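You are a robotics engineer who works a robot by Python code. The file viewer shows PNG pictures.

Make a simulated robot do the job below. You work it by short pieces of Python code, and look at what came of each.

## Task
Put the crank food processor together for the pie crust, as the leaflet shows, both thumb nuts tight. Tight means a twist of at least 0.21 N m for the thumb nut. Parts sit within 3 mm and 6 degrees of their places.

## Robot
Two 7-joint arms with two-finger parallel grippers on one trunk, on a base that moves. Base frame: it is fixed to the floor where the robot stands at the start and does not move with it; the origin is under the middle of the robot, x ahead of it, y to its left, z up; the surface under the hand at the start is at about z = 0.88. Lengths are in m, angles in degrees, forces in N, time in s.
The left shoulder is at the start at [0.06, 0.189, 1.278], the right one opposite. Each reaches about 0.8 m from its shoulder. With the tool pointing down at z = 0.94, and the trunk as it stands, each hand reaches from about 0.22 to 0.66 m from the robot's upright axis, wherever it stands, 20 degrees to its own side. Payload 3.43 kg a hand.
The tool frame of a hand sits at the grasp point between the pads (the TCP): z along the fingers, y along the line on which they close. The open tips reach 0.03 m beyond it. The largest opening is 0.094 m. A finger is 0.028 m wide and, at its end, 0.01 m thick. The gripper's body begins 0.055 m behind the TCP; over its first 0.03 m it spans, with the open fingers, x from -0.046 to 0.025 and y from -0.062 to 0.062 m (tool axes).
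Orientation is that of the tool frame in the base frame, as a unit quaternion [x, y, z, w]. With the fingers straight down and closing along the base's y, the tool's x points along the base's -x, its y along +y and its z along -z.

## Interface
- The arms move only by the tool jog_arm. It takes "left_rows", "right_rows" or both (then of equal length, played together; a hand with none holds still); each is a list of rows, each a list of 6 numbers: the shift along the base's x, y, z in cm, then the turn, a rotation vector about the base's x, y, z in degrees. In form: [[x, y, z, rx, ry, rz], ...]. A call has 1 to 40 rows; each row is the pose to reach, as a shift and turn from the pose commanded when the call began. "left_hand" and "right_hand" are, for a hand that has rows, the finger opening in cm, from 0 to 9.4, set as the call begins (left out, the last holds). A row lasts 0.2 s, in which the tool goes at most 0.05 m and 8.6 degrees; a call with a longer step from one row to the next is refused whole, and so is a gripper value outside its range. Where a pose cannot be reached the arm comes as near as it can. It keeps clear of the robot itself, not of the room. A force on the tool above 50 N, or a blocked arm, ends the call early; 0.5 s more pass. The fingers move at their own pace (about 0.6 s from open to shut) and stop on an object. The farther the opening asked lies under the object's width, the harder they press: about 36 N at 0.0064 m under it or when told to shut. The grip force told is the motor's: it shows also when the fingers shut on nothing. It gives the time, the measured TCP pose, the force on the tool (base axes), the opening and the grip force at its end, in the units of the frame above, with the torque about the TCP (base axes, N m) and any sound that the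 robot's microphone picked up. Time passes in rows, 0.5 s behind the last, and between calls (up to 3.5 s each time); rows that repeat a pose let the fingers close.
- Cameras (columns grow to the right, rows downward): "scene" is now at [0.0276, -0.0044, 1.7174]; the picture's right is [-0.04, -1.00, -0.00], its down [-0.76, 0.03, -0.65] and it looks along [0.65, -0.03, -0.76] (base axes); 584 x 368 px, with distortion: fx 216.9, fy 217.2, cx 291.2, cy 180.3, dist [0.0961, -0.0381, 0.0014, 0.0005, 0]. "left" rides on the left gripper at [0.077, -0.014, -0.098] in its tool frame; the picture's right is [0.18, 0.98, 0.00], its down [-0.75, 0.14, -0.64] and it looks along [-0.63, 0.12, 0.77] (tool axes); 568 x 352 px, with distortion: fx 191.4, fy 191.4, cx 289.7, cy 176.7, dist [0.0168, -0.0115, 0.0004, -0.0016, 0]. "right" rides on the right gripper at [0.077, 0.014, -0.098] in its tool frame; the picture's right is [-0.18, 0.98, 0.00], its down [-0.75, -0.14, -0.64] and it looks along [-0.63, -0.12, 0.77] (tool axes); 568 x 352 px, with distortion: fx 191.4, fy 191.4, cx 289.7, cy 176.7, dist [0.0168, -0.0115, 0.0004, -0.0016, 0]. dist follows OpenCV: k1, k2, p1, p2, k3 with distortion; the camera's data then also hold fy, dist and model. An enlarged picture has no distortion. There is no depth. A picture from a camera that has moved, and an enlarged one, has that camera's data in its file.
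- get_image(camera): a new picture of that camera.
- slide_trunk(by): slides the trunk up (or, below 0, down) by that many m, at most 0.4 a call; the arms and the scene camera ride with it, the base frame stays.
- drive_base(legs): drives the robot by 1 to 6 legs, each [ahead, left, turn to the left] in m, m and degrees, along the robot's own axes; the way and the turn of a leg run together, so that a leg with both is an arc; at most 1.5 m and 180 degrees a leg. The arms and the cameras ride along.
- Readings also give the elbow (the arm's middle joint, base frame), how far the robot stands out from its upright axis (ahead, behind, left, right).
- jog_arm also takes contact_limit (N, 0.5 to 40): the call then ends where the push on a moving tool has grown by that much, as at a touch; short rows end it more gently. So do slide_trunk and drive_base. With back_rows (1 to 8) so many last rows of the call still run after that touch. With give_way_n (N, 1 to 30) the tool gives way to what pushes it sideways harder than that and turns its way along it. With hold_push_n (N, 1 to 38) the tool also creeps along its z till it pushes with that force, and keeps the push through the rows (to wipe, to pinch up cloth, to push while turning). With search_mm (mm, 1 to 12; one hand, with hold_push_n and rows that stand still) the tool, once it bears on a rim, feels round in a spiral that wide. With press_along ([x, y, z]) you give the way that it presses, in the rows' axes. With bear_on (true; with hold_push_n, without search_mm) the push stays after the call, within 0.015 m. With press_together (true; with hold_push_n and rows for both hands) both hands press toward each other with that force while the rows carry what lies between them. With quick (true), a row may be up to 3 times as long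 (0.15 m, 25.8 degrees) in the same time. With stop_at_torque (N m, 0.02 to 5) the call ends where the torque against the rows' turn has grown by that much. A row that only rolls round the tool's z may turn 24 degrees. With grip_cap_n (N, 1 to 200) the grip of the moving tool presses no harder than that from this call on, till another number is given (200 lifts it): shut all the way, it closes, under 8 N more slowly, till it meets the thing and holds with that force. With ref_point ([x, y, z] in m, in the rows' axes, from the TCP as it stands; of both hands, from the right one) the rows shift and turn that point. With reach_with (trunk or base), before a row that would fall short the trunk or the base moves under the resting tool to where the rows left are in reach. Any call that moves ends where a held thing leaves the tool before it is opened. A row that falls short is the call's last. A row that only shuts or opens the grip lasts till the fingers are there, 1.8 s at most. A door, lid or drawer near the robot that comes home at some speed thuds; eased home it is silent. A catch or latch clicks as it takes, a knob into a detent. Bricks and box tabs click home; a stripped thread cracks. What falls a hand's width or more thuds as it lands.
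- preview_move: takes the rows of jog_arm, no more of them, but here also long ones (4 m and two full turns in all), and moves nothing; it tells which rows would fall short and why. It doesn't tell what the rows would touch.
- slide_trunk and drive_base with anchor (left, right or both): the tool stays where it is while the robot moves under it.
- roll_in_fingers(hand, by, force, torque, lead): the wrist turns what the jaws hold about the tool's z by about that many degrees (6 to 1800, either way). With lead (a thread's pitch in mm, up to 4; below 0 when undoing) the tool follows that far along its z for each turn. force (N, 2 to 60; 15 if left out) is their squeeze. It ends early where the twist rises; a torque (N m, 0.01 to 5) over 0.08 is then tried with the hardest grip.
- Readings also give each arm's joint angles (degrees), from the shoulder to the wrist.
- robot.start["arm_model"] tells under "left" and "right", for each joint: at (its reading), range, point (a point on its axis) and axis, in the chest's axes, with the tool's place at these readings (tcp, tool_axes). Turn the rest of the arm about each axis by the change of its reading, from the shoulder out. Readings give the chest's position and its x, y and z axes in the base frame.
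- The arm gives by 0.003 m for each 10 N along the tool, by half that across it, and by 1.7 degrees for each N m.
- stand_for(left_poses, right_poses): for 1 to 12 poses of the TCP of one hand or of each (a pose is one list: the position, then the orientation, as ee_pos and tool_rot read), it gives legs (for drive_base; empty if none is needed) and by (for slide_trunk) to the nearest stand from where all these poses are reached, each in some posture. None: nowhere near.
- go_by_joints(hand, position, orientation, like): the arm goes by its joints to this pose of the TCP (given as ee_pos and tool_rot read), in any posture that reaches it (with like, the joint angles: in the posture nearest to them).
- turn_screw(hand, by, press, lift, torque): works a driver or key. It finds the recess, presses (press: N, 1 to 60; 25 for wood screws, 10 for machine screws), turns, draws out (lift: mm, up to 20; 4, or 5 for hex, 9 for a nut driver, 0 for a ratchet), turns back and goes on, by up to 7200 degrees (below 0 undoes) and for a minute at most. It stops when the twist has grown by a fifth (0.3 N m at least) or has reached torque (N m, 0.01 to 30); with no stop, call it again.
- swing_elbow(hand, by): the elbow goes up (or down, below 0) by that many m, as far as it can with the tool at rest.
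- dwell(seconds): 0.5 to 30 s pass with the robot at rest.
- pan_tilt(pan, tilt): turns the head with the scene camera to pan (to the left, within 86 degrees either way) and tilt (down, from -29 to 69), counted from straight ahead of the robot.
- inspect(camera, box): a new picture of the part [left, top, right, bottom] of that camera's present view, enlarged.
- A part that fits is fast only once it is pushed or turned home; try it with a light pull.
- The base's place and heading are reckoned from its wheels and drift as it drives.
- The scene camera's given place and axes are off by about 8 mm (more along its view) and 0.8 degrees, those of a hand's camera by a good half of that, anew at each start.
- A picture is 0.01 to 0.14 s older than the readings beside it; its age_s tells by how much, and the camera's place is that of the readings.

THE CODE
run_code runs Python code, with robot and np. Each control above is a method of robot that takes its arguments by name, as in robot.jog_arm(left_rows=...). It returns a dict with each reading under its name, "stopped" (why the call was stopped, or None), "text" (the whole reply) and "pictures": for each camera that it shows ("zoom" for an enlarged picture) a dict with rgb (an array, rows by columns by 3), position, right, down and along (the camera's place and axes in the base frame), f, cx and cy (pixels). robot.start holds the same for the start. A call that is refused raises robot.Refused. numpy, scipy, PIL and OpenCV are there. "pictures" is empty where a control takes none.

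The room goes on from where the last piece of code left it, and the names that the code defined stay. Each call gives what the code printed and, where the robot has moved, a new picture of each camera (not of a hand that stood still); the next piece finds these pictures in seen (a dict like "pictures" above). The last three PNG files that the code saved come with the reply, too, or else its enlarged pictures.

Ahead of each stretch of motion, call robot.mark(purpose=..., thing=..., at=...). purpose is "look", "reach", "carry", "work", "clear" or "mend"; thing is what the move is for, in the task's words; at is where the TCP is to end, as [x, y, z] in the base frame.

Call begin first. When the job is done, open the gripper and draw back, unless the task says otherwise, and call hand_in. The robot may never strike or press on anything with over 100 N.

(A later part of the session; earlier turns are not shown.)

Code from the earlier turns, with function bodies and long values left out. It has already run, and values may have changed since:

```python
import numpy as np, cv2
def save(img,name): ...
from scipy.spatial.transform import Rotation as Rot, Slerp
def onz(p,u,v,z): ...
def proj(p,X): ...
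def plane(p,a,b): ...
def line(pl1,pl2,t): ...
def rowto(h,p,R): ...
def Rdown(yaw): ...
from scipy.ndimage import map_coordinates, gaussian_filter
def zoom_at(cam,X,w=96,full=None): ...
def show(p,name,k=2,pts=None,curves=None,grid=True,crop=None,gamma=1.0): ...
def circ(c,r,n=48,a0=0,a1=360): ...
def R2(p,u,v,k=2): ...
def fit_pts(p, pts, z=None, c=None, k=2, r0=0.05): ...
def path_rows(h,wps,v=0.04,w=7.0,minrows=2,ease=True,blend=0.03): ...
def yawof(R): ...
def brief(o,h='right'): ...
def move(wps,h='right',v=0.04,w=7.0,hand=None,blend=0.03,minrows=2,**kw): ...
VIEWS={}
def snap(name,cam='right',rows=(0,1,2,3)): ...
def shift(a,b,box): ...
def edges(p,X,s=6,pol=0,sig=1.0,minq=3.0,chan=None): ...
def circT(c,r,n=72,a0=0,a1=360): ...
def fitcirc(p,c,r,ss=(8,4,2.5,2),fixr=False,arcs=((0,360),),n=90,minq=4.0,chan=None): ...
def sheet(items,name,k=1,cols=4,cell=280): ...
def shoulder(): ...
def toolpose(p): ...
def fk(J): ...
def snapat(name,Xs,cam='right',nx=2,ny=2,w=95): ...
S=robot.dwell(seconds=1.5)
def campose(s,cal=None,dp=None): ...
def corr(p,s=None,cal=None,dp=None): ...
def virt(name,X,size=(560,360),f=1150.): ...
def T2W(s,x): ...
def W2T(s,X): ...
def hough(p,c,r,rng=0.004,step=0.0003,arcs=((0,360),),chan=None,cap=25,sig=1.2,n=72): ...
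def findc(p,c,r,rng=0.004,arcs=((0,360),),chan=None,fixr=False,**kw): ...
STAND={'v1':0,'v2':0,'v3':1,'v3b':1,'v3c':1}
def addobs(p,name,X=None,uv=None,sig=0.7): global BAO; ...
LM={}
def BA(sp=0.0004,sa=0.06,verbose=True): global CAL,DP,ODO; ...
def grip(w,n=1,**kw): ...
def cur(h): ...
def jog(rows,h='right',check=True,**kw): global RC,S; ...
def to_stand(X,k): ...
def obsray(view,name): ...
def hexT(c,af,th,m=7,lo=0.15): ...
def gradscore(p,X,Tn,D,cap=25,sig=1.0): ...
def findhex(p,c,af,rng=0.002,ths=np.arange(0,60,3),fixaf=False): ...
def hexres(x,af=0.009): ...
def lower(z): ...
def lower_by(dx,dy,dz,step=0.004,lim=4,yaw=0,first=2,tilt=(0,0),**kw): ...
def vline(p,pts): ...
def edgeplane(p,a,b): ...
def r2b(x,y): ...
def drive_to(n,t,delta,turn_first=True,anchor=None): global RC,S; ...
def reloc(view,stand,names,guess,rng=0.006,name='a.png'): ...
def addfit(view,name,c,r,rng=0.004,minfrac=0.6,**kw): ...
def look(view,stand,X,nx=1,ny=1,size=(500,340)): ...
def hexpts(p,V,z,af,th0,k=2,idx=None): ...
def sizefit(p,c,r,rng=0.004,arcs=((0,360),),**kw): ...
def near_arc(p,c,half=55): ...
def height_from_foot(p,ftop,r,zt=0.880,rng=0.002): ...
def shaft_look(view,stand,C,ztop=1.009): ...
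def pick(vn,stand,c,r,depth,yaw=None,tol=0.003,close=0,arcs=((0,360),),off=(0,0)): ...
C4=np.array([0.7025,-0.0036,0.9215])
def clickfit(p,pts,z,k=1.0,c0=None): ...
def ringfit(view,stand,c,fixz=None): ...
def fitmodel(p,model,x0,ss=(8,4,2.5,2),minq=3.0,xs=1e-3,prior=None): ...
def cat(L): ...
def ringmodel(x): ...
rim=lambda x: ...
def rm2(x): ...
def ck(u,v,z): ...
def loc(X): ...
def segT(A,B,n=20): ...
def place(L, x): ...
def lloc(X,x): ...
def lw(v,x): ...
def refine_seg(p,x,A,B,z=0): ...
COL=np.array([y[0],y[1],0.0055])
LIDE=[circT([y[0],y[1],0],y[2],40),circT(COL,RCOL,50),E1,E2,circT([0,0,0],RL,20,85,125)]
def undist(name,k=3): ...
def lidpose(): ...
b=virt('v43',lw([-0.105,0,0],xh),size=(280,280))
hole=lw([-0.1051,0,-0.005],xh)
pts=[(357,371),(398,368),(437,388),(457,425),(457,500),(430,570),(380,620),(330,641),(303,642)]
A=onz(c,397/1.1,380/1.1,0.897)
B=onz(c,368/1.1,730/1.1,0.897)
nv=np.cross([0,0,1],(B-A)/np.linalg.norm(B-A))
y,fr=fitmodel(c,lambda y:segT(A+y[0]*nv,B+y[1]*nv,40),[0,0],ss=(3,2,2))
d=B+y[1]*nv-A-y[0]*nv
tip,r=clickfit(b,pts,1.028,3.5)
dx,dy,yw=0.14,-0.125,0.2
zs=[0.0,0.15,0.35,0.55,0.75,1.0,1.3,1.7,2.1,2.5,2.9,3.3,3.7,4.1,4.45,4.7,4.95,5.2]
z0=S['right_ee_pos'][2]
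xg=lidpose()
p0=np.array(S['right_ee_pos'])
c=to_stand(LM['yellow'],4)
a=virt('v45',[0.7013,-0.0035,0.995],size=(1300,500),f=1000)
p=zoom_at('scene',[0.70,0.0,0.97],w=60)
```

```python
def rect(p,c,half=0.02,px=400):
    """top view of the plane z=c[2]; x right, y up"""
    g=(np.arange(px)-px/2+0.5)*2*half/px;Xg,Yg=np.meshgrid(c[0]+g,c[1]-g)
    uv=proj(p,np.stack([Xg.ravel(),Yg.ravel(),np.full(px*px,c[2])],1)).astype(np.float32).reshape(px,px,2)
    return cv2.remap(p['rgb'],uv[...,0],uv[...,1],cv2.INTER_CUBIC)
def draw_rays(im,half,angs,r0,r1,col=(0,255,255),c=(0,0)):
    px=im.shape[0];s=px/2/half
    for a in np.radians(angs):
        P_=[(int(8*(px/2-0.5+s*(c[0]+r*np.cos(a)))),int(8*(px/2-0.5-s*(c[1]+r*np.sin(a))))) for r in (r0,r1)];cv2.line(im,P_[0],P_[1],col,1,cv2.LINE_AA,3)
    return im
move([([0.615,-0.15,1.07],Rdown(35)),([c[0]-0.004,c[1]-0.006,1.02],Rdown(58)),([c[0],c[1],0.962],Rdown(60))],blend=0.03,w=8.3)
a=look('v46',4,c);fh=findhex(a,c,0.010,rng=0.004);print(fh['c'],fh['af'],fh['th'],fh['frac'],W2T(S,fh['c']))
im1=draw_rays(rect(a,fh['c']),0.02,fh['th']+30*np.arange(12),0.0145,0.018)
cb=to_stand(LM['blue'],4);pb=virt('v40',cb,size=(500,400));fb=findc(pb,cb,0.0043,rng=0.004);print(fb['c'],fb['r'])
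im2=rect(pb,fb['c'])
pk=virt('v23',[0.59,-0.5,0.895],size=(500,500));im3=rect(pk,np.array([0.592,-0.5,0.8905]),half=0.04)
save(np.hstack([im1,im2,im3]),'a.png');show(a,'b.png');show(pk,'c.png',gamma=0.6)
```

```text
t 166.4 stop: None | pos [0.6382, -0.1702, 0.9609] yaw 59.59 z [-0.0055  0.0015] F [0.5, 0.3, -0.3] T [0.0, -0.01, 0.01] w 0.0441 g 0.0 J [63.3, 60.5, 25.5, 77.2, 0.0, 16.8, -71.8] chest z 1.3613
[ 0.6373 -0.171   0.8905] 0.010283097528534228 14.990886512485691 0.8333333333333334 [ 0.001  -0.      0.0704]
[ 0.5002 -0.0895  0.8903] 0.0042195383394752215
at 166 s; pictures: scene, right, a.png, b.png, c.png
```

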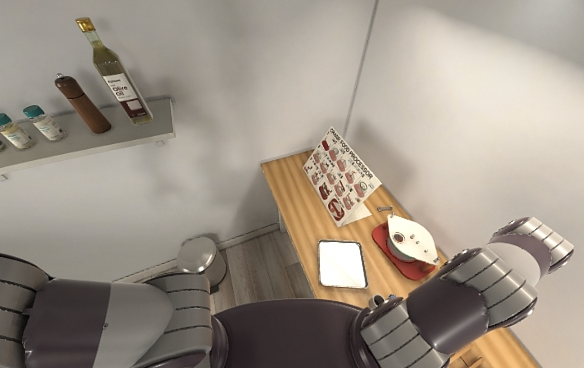

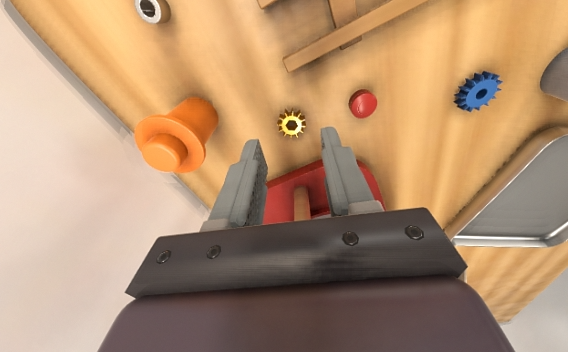

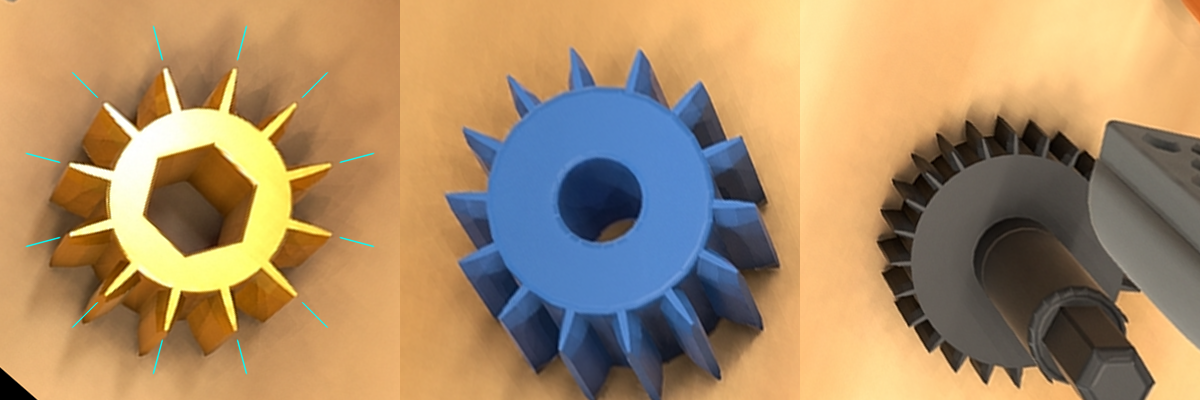

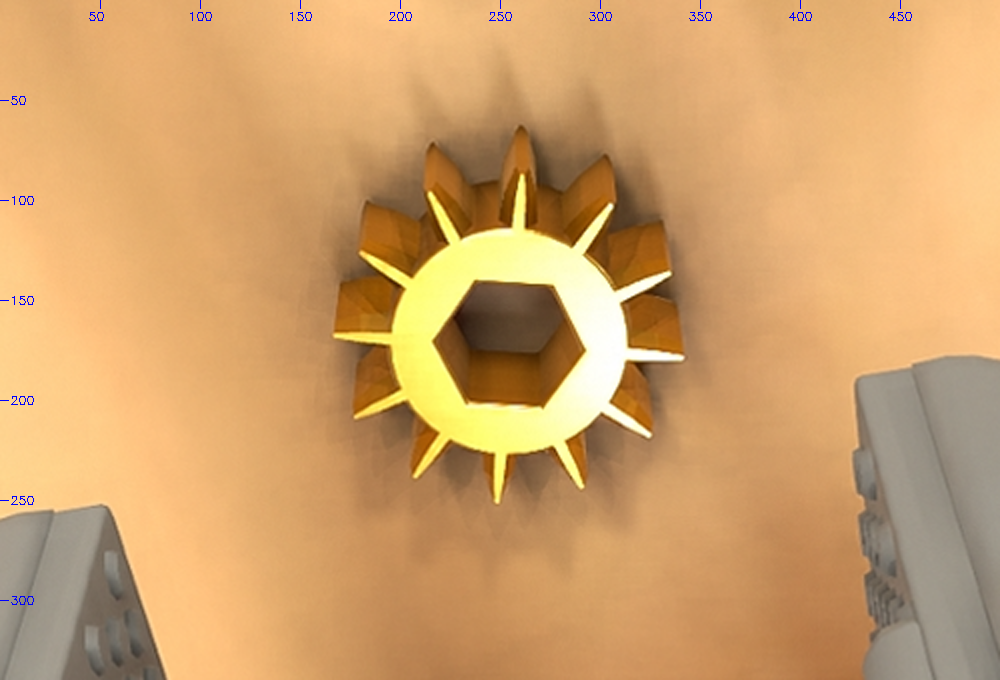

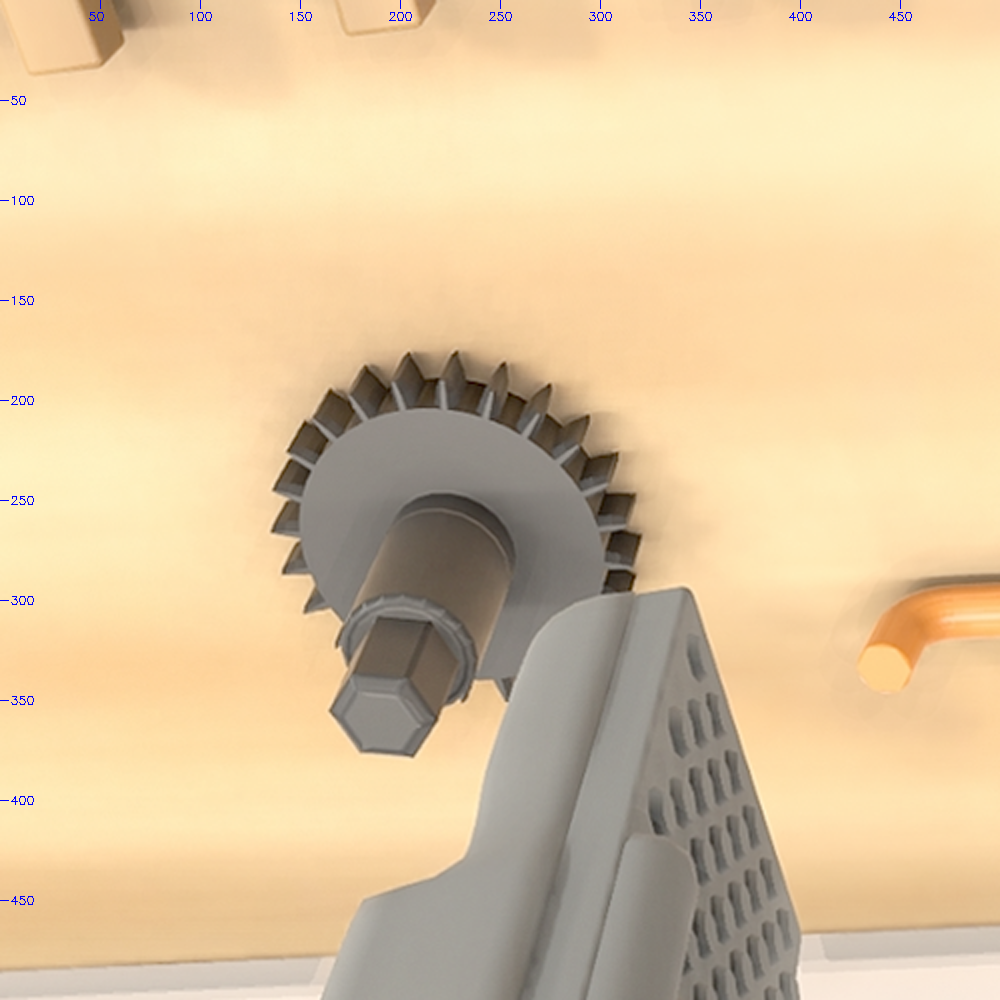

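```python
def height_pair(p,top,bot,zt=0.880,k=2):
    Xb=onz(p,(bot[0]+.5)/k-.5,(bot[1]+.5)/k-.5,zt);o,d=R2(p,*top,k=k);s_=((Xb-o)[:2]@d[:2])/(d[:2]@d[:2]);return (o+s_*d)[2]-zt
print(height_pair(a,(522,176),(522,126)),height_pair(a,(670,273),(663,221)),height_pair(a,(360,253),(367,202)))
c=fh['c'].copy();c[2]=0.8902
def pickhex(vn,stand,c,depth,yaw,af=0.0102,tol=0.003,ths=np.arange(0,60,3)):
    move([([c[0],c[1],c[2]+0.042],Rdown(yaw)),([c[0],c[1],c[2]+0.03-depth],None)],v=0.018,blend=0.008,hand=3.8)
    a=look(vn+'a',stand,c);f=findhex(a,c,af,rng=0.004,ths=ths);e=W2T(S,f['c']);print('before',f['c'],round(f['af'],5),f['th'],round(f['frac'],2),e)
    if np.abs(e[:2]).max()<tol:
        grip(0)
        a=look(vn+'b',stand,c);f=findhex(a,f['c'],af,rng=0.003);print('held',f['c'],round(f['af'],5),f['th'],round(f['frac'],2),W2T(S,f['c']))
    else: print('NOT GRIPPED')
    return a,f
a,fh=pickhex('v47',4,c,0.0065,60)
show(a,'a.png',curves=[fh['curve']])
```

```text
0.010288462620119398 0.010093283538652131 0.010079534091553044
t 167.6 stop: None | pos [0.6362, -0.1709, 0.9138] yaw 60.10 z [-0.0037  0.0025] F [-0.1, 0.2, -0.6] T [-0.02, 0.01, -0.04] w 0.0381 g 0.2 J [63.5, 69.2, 25.1, 70.5, 0.0, 15.4, -72.6] chest z 1.3613
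before [ 0.6373 -0.1712  0.8902] 0.01025 14.916430979835358 0.83 [-0.0003 -0.0011  0.0236]
t 168.2 stop: None | pos [0.636, -0.1707, 0.9139] yaw 60.10 z [-0.0037  0.0025] F [-0.9, -0.4, 0.3] T [-0.01, 0.0, -0.03] w 0.0254 g 36.0 J [63.5, 69.2, 25.1, 70.6, 0.1, 15.4, -72.7] chest z 1.3613
held [ 0.6361 -0.1701  0.8902] 0.0103 14.788237728892515 0.83 [-0.0006  0.0001  0.0237]
at 168 s; pictures: scene, right, a.png
```

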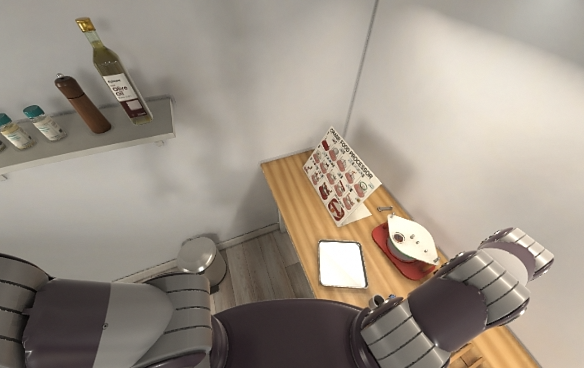

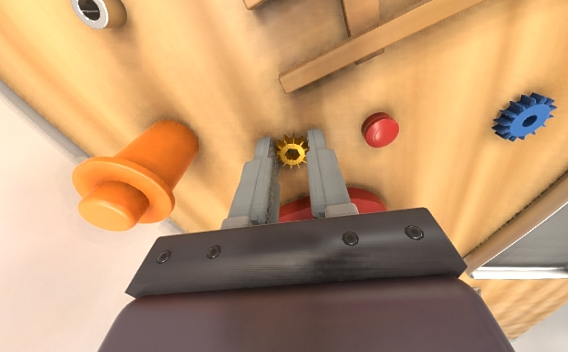

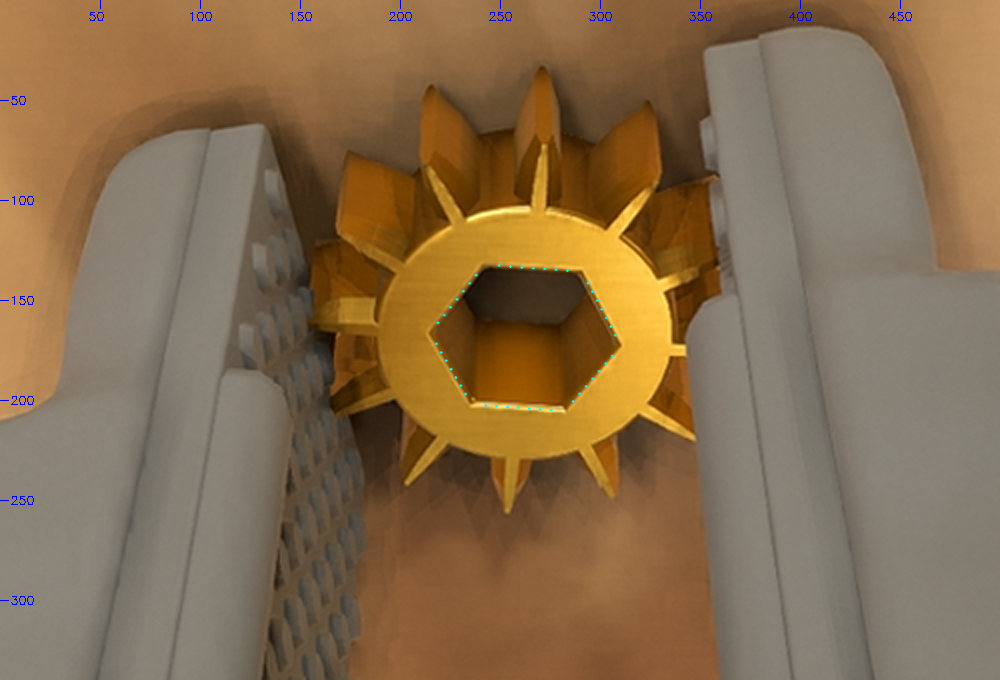

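```python
import inspect as _i
names=['move','path_rows','jog','grip','lower_by','drive_to','shoulder','T2W','W2T','brief','zoom','zoom_at','snapat','virt','look','show','sheet','proj','onz','ray','R2','tri','circ','circT','segT','cat','place','fitmodel','fitcirc','hough','findc','sizefit','clickfit','findhex','hexpts','height_from_foot','height_pair','rect','draw_rays','undist','shaft_look','pick','pickhex','reloc','addobs','addfit','BA','to_stand','Rdown','yawof','NT','nt']
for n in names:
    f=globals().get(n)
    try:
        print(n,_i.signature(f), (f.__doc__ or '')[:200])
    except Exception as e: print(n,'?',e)
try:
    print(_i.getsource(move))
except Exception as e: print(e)
print(S.keys())
print(brief(S))
print(list(VIEWS.keys())[-10:])
print(fh)
```

```text
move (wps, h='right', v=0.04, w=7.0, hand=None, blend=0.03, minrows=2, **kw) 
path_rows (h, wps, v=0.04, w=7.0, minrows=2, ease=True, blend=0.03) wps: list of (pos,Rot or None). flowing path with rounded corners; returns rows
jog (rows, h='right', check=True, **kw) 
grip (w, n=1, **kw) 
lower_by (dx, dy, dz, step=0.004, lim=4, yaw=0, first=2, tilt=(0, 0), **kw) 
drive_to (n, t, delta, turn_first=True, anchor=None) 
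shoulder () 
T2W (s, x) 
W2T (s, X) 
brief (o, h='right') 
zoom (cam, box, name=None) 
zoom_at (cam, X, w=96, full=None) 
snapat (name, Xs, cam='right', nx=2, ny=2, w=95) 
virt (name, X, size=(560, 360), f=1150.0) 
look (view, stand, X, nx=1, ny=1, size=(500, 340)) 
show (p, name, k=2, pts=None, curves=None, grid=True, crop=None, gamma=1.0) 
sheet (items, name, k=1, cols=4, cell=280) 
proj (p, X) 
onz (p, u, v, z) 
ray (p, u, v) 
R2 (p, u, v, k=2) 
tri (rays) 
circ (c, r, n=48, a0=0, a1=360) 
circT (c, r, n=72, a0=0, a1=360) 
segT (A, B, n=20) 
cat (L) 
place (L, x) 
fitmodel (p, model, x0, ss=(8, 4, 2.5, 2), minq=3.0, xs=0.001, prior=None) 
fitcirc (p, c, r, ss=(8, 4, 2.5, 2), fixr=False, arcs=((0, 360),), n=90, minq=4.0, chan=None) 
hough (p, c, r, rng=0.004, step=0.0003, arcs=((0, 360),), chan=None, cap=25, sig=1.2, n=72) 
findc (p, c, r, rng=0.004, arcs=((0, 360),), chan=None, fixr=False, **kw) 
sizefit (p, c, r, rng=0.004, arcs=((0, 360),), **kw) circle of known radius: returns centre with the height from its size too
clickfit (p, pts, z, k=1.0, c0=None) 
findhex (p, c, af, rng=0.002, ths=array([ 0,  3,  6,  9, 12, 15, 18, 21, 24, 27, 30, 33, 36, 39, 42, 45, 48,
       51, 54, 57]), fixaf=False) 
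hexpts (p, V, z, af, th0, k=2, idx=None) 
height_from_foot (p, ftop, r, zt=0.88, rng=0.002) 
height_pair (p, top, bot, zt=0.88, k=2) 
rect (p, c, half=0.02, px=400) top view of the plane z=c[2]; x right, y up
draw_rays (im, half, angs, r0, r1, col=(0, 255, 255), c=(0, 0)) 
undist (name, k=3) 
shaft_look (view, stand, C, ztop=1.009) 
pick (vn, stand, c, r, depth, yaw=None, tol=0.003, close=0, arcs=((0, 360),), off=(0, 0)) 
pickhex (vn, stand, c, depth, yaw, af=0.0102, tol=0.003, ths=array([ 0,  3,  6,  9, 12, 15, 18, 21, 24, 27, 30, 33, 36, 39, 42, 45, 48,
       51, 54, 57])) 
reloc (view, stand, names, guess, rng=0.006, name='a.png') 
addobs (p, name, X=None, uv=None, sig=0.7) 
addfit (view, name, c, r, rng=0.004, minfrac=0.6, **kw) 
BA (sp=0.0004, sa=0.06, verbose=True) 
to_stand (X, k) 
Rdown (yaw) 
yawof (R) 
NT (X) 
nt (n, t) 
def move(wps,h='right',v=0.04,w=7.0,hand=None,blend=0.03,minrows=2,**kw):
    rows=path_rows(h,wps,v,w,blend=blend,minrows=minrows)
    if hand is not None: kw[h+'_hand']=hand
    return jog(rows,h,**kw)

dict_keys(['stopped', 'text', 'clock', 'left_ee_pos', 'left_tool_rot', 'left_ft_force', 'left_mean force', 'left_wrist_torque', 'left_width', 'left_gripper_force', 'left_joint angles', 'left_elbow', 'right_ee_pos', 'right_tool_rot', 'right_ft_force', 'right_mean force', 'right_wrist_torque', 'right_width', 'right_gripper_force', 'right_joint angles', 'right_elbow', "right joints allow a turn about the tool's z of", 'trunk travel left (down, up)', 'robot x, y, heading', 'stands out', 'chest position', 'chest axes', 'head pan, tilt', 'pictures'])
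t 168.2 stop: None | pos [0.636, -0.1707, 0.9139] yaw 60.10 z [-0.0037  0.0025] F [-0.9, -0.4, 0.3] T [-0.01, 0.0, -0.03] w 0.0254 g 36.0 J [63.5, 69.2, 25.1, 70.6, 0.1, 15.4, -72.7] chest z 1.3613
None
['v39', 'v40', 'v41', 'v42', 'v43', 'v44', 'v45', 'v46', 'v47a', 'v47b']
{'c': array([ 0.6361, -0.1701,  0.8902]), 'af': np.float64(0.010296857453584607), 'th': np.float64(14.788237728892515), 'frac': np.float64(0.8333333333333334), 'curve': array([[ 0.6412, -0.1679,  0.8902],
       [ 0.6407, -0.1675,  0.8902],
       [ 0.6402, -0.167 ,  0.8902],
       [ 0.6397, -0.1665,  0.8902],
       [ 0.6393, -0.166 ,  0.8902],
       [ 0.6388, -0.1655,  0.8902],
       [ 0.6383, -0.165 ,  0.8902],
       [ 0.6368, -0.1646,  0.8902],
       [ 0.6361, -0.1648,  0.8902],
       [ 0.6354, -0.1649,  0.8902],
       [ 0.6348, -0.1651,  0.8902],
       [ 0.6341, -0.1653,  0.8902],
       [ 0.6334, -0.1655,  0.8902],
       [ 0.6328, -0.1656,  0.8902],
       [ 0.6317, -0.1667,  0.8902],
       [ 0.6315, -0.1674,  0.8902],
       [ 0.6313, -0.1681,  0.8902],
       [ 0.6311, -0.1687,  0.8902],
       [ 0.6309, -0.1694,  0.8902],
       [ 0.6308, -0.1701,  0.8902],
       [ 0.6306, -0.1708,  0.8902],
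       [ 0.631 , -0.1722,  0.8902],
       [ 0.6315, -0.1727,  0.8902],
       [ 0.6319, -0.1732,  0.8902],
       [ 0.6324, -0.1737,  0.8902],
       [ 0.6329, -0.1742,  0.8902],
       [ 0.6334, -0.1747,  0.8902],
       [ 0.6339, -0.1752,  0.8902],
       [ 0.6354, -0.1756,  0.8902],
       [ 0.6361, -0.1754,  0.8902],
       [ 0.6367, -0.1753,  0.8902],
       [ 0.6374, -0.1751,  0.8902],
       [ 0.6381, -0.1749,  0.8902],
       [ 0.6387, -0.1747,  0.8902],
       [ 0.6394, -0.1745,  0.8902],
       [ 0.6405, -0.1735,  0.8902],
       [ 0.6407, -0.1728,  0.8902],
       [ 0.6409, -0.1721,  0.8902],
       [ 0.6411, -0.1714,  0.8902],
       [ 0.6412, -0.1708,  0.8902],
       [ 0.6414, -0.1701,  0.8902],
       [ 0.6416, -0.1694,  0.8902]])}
at 168 s; pictures: none, as the robot has not moved
```

```python
sc=robot.get_image(camera='scene')['pictures']['scene']; show(sc,'a.png',k=2)
r=robot.get_image(camera='right')['pictures']['right']; show(r,'b.png',k=2)
print(C4, ODO, LM.keys())
print(S['text'])
```

```text
[ 0.7025 -0.0036  0.9215] {2: array([-0.0001, -0.0012, -0.0003]), 3: array([-0.0023, -0.0076,  0.001 ]), 4: array([0.0022, 0.0054, 0.0093])} dict_keys(['blue', 'sp1', 'lidhole', 'pusher', 'Lsh', 'boss0', 'crank', 'boss1', 'Rsh', 'boss2', 'hook', 'sp2', 'cream', 'nut1', 'wiper', 'yellow'])
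clock: 168.2
left_ee_pos: [-0.2266, 0.2295, 1.2166]
left_tool_rot: [-0.431, 0.902, 0.0, -0.002]
left_ft_force: [-0.4, 0.4, -0.6]
left_mean force: [0.08, -0.18, 0.11]
left_wrist_torque: [0.0, 0.0, -0.02]
left_width: 0.0938
left_gripper_force: 0.1
left_joint angles: [105.0, -17.5, 37.5, 134.7, -0.1, 25.3, -105.0]
left_elbow: [-0.093, 0.172, 1.6502]
right_ee_pos: [0.636, -0.1707, 0.9139]
right_tool_rot: [-0.501, 0.866, 0.002, -0.001]
right_ft_force: [-0.9, -0.4, 0.3]
right_mean force: [0.05, 0.29, 0.23]
right_wrist_torque: [-0.01, 0.0, -0.03]
right_width: 0.0254
right_gripper_force: 36.0
right_joint angles: [63.5, 69.2, 25.1, 70.6, 0.1, 15.4, -72.7]
right_elbow: [0.5331, -0.1455, 1.3698]
right joints allow a turn about the tool's z of: [240.0, -100.0]
trunk travel left (down, up): [-0.934, 0.056]
robot x, y, heading: [0.0512, -0.0102, 51.0]
stands out: [0.291, 0.258, 0.43, 0.607]
chest position: [0.0533, -0.0124, 1.3613]
chest axes: [[0.6285, 0.7778, -0.0001], [-0.7778, 0.6285, 0.001], [0.0008, -0.0006, 1.0]]
head pan, tilt: [-2.3, 49.7]
at 168 s; pictures: a.png, b.png
```

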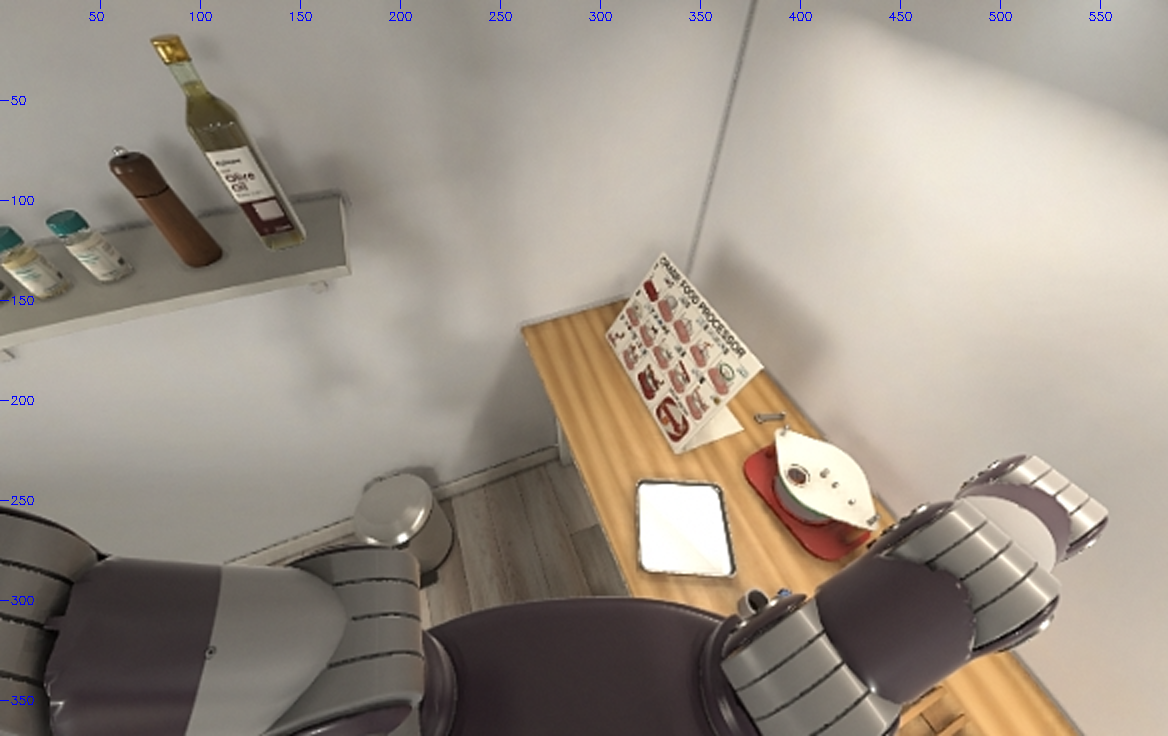

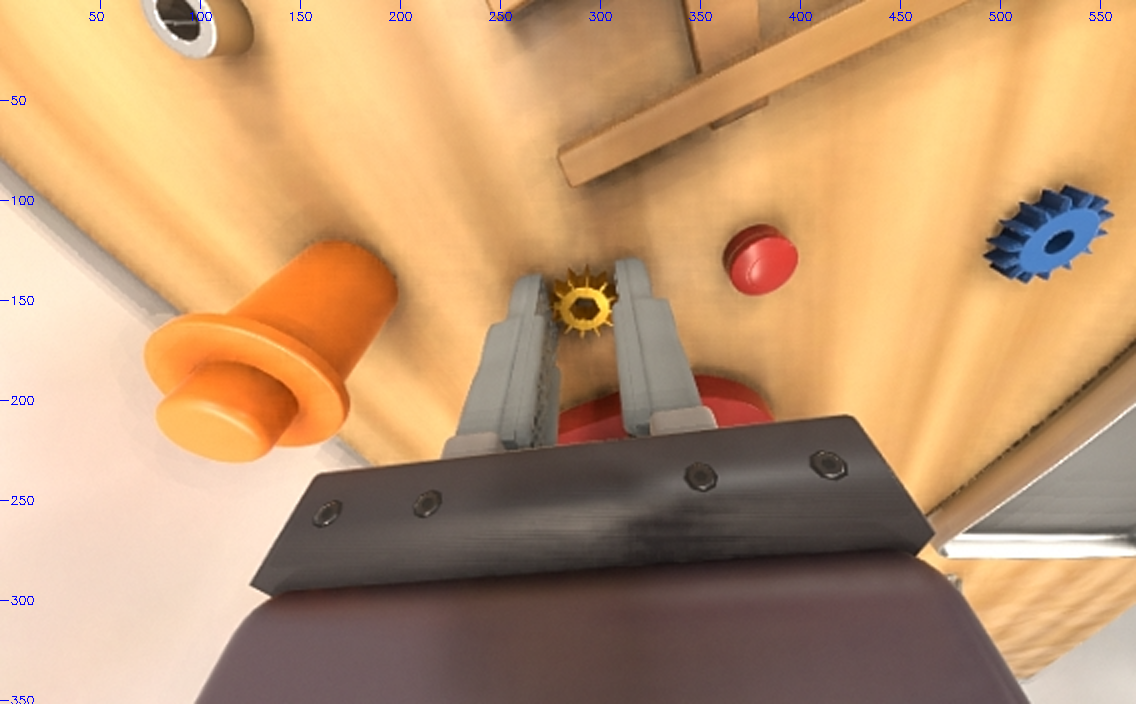

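```python
HP=W2T(S,fh['c']); HTH=fh['th']-yawof(Rot.from_quat(S['right_tool_rot'])); print(HP,HTH)
CA=np.array([0.7013,-0.0038,0.991])
robot.mark(purpose='carry',thing='yellow gear',at=[0.7013,-0.0038,1.025])
p0=np.array(S['right_ee_pos'])
move([([p0[0]-0.003,p0[1]-0.003,1.09],Rdown(66)),([CA[0],CA[1],1.09],Rdown(92.3)),([CA[0],CA[1],1.072],None)],v=0.036,blend=0.022)
a,f=shaft_look('v48',4,CA)
g=T2W(S,HP); fg=findhex(a,g,0.0102,rng=0.002); print('gear',fg['c'],fg['th'],fg['af'],fg['frac'],W2T(S,fg['c']))
show(a,'a.png',k=2,curves=[f['curve'],fg['curve']])
```

```text
[-0.0006  0.0001  0.0237] -45.31237413358498
t 171.3 stop: None | pos [0.7036, -0.0038, 1.0734] yaw 92.43 z [0.0014 0.0014] F [0.0, -0.8, 0.1] T [0.02, -0.02, 0.0] w 0.0254 g 36.0 J [41.5, 52.0, 18.4, 74.3, 0.2, 35.1, -83.0] chest z 1.3613
tip [ 0.7022 -0.0025  1.009 ] 47.275454267568065 0.4523809523809524
gear [ 0.7037 -0.003   1.0497] 47.736408391781765 0.010265139032187285 0.6428571428571429 [-0.0007 -0.0001  0.0237]
at 171 s; pictures: scene, right, a.png
```

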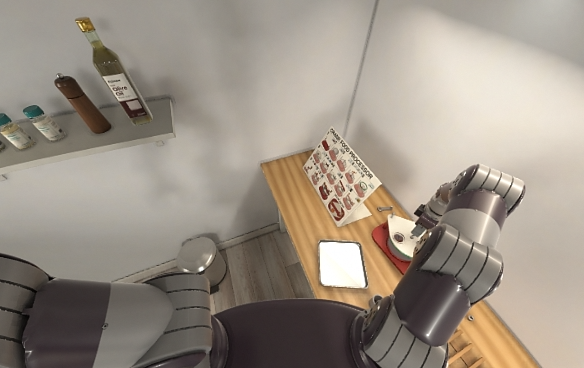

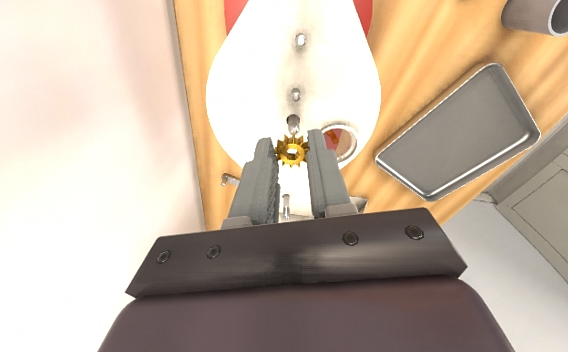

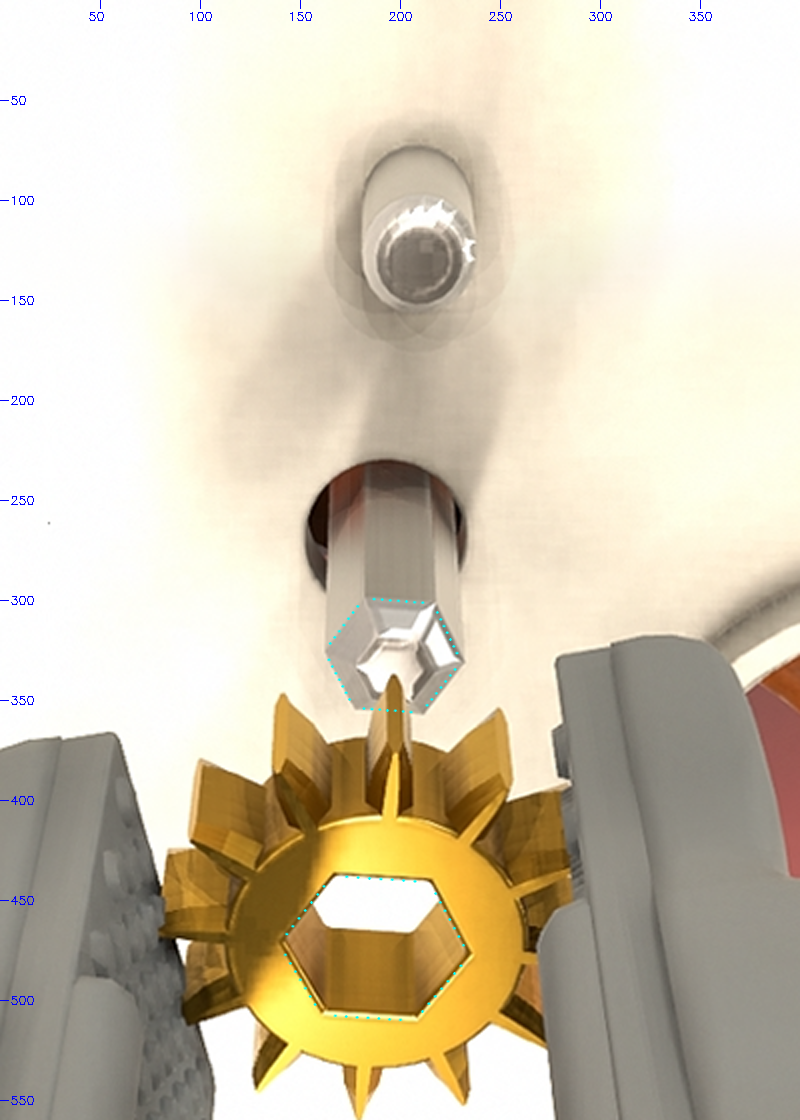

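```python
ax=np.array([np.cos(np.radians(-102.7)),np.sin(np.radians(-102.7)),0])
P1=CA+ax*0.0265; P2=CA+ax*0.0645
h=findc(a,CA,0.0063,rng=0.003,arcs=((-185,10),));print('lid hole',h['c'],h['r'],h['frac'])
f1=findc(a,P1,0.004,rng=0.003,arcs=((-180,10),));print('pin1 foot',f1['c'],f1['r'],f1['frac'])
t1=findc(a,P1+[0,0,0.012],0.0028,rng=0.003);print('pin1 top',t1['c'],t1['r'],t1['frac'])
snapat('v48',[P2+[0,0,0.005]],nx=1,ny=1); b=virt('v48',P2+[0,0,0.005],size=(400,340))
f2=findc(b,P2,0.004,rng=0.003,arcs=((-180,10),));print('pin2 foot',f2['c'],f2['r'],f2['frac'])
t2=findc(b,P2+[0,0,0.012],0.0028,rng=0.003);print('pin2 top',t2['c'],t2['r'],t2['frac'])
RS=np.array([0.678,-0.106,1.01])
show(a,'a.png',k=3,curves=[circ(h['c'],h['r']),circ(f1['c'],f1['r']),circ(t1['c'],t1['r'])],crop=(100,40,300,380))
show(b,'b.png',k=3,curves=[circ(f2['c'],f2['r']),circ(t2['c'],t2['r'])])
print(proj(undist('v48',1),RS))
```

```text
lid hole [ 0.7025 -0.0041  0.991 ] 0.00663679958779437 1.0
pin1 foot [ 0.6968 -0.0291  0.991 ] 0.003953847837065141 0.9361702127659575
pin1 top [ 0.6968 -0.0292  1.003 ] 0.0029800505958080576 0.8555555555555555
pin2 foot [ 0.6881 -0.0652  0.991 ] 0.004061766194863555 0.44680851063829785
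pin2 top [ 0.6879 -0.0672  1.003 ] 0.002910618461463 0.5222222222222223
[[312.8135 -45.7239]]
at 171 s; pictures: a.png, b.png
```

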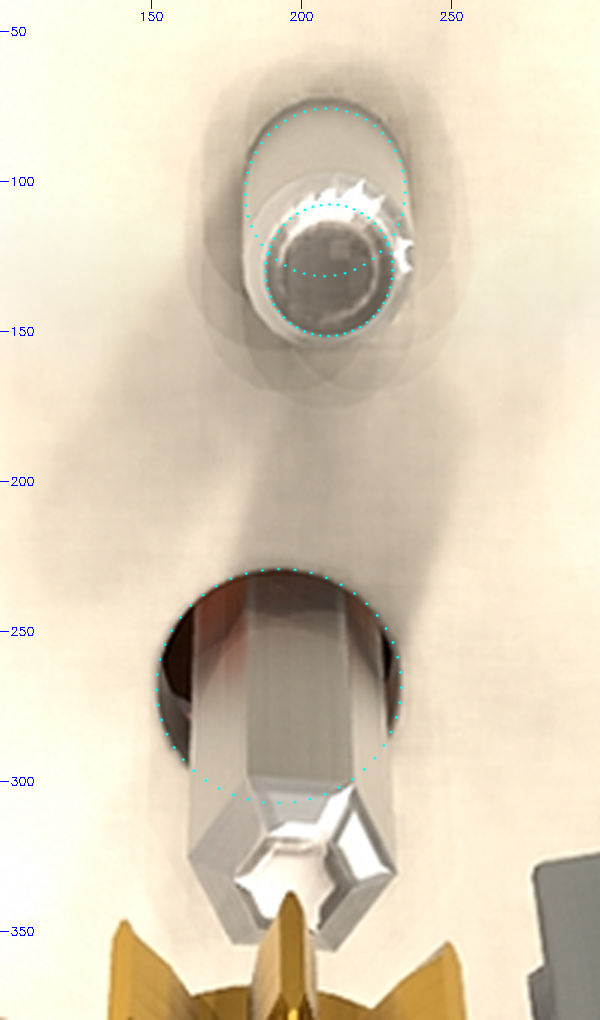

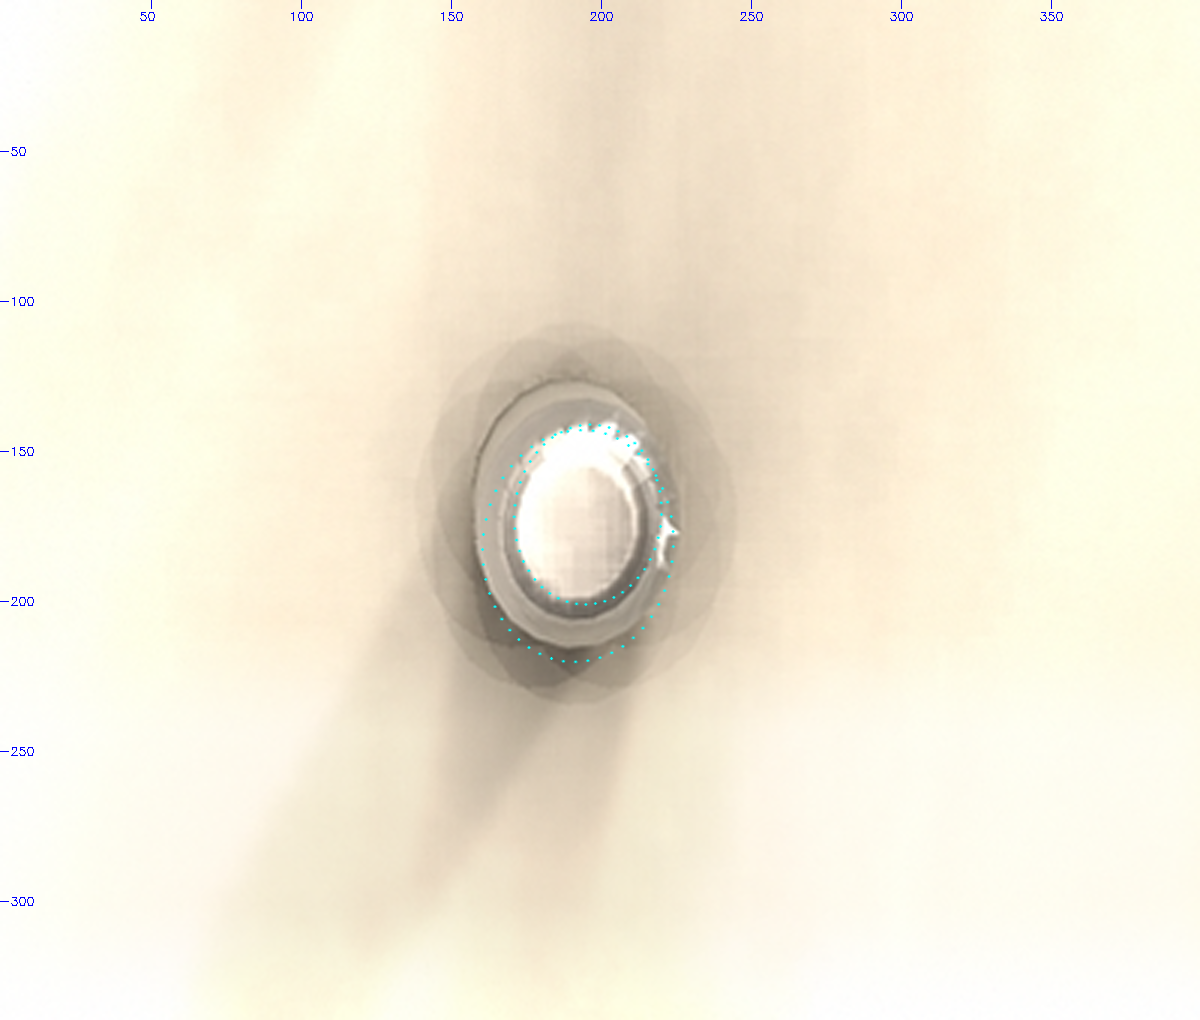

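```python
print(findhex(a,f['c'],0.009,rng=0.001,ths=[46,47,48])['af'])
lower_by(-0.0014,0.0001,0.050,step=0.005,lim=4,yaw=-0.4)
g=T2W(S,HP);print('gear top',g)
a=look('v49',4,g,ny=2,size=(500,500)); fg=findhex(a,g,0.0102,rng=0.002); print('gear',fg['c'],fg['th'],fg['af'],fg['frac'],W2T(S,fg['c']))
show(a,'a.png',k=2)
```

```text
0.00925878268689711
t 174.0 stop: stopped in row 10 (right hand): the force on the tool changed by as much as was asked; the commanded pose now lies on the row's line, as far along as the tool got | pos [0.7015, -0.0047, 1.0269] yaw 91.94 z [-0.      0.0028] F [0.3, -0.1, 0.4] T [0.01, -0.01, 0.01] w 0.0254 g 36.1 J [41.5, 58.5, 19.4, 70.4, 0.2, 31.6, -82.4] chest z 1.3607
   >> stopped in row 10 (right hand): the force on the tool changed by as much as was asked; the commanded pose now lies on the row's line, as far along as the tool got
sank 0.0465
gear top [ 0.7014 -0.0041  1.0032]
gear [ 0.701  -0.0041  1.0032] 14.55483679375483 0.01020277373968082 0.40476190476190477 [-0.0006  0.0005  0.0237]
at 174 s; pictures: scene, right, a.png
```

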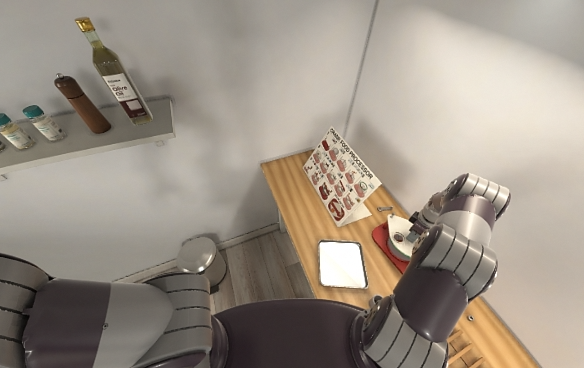

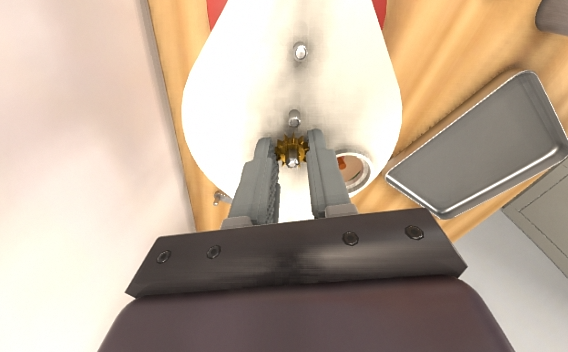

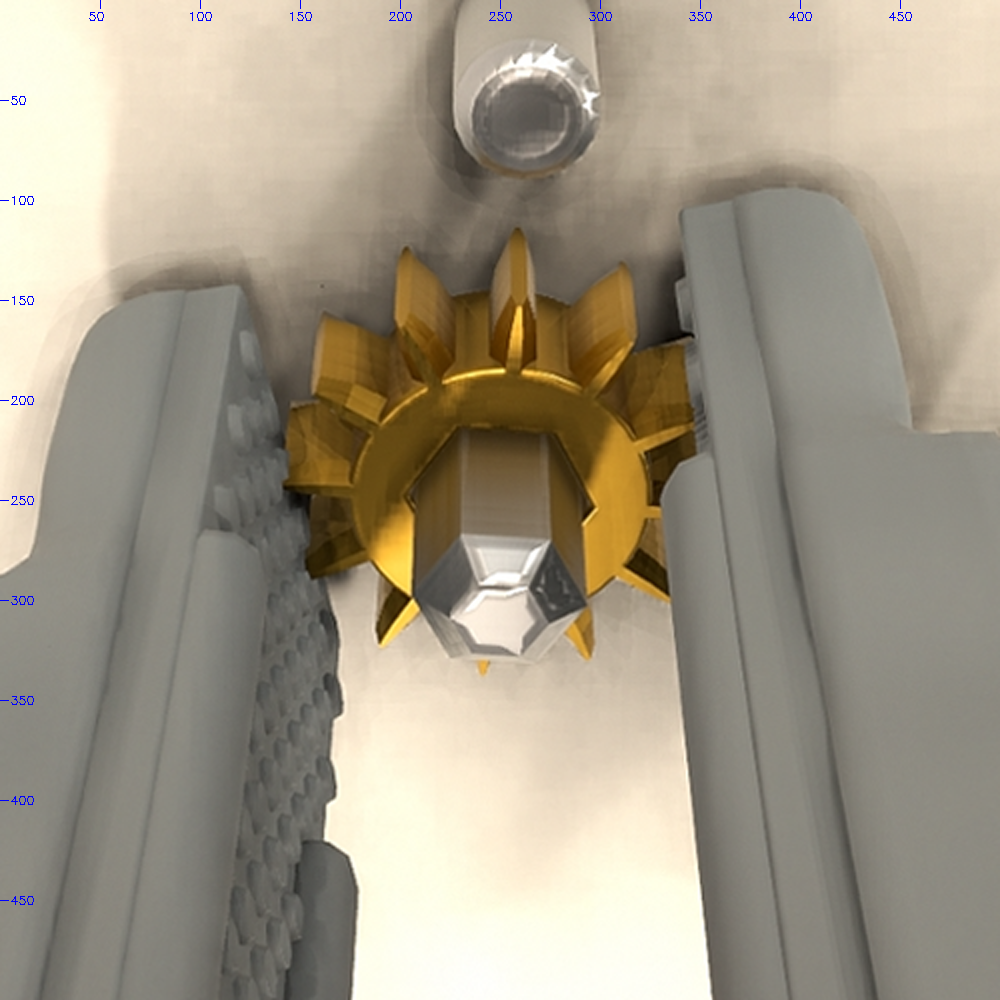

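```python
B=to_stand(LM['blue'],4);print(B)
u=undist('v47b')
im=rect(u,B,0.025,500)
def teeth(p,c,n,r0,r1,col,nr=8):
    A=np.radians(np.arange(0,360,1.0));rs=np.linspace(r0,r1,nr)
    X=np.array([[c[0]+r*np.cos(t),c[1]+r*np.sin(t),c[2]] for r in rs for t in A]);uv=proj(p,X)
    G=p['rgb'].astype(np.float32)@np.array(col,float)
    v=map_coordinates(G,[uv[:,1],uv[:,0]],order=1).reshape(nr,-1).mean(0)
    z=(v*np.exp(1j*n*A)).mean();return (np.degrees(np.angle(z))/n)%(360/n),abs(z)
fb=findc(u,B,0.0043,rng=0.004);print(fb['c'],fb['r'],fb['frac'])
ph,q=teeth(u,fb['c'],14,0.0125,0.015,[-1,0,1]);print(ph,q)
im=draw_rays(rect(u,fb['c'],0.025,600),0.025,ph+np.arange(14)*360/14,0.016,0.02);save(im,'a.png')
for v in VIEWS:
    V=VIEWS[v]
    if V['full'].get('fy') and 'right_ee_pos' in V['S']:
        try:
            q=virt(v,to_stand(LM['blue'],STAND[v]) if STAND.get(v,0) in ODO else LM['blue'],size=(60,60))
            if q['rgb'].min(axis=2).mean()>5 and q['rgb'].max(axis=2).min()>0: print(v,STAND.get(v),V['S']['right_ee_pos'])
        except Exception as e: pass
```

```text
[ 0.499  -0.0886  0.8903]
[ 0.4999 -0.0891  0.8903] 0.004088503603183033 1.0
23.129705314574732 12.765986699877407
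v1 0 [0.5498, -0.1461, 1.245]
v2 0 [0.5289, 0.0535, 1.1321]
v3 1 [0.4832, 0.3712, 1.0208]
v7 2 [0.6257, 0.0172, 0.99]
v10 2 [0.2855, -0.406, 1.062]
v40 4 [0.4884, -0.2071, 0.9865]
v43 4 [0.6601, 0.0297, 1.0694]
at 174 s; pictures: a.png
```

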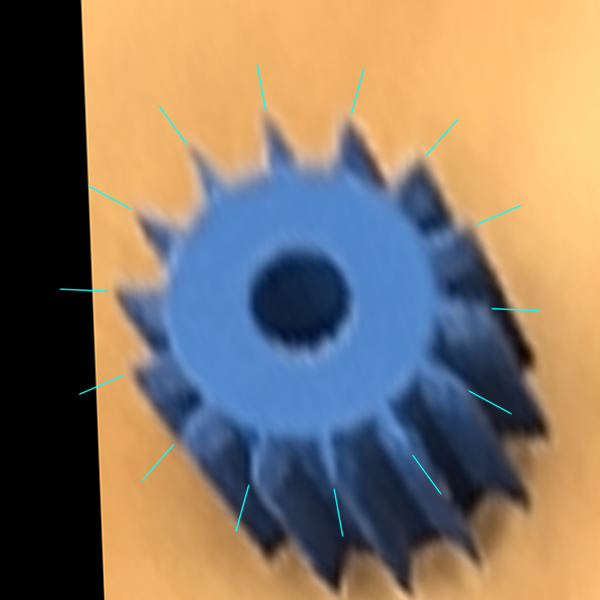

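```python
p0=np.array(S['right_ee_pos'])
robot.mark(purpose='clear',thing='yellow gear',at=[p0[0],p0[1],1.06])
jog([[0]*6]+path_rows('right',[(p0+[0,0,0.032],None)],v=0.03),right_hand=3.1)
g=np.array([0.7014,-0.0041,1.001])
a=look('v50',4,g,ny=2,size=(500,500)); show(a,'a.png',k=2)
fy=findc(a,g,0.0088,rng=0.002,arcs=((-180,0),));print(fy['c'],fy['r'],fy['frac'])
```

```text
t 175.3 stop: None | pos [0.7013, -0.0028, 1.0589] yaw 91.94 z [0.0014 0.0014] F [1.6, 0.2, 0.4] T [0.0, 0.04, 0.01] w 0.0312 g 0.1 J [41.4, 53.6, 19.1, 73.4, 0.2, 33.8, -82.3] chest z 1.3606
[ 0.7018 -0.003   1.001 ] 0.00908093524995003 0.8
at 175 s; pictures: scene, right, a.png
```

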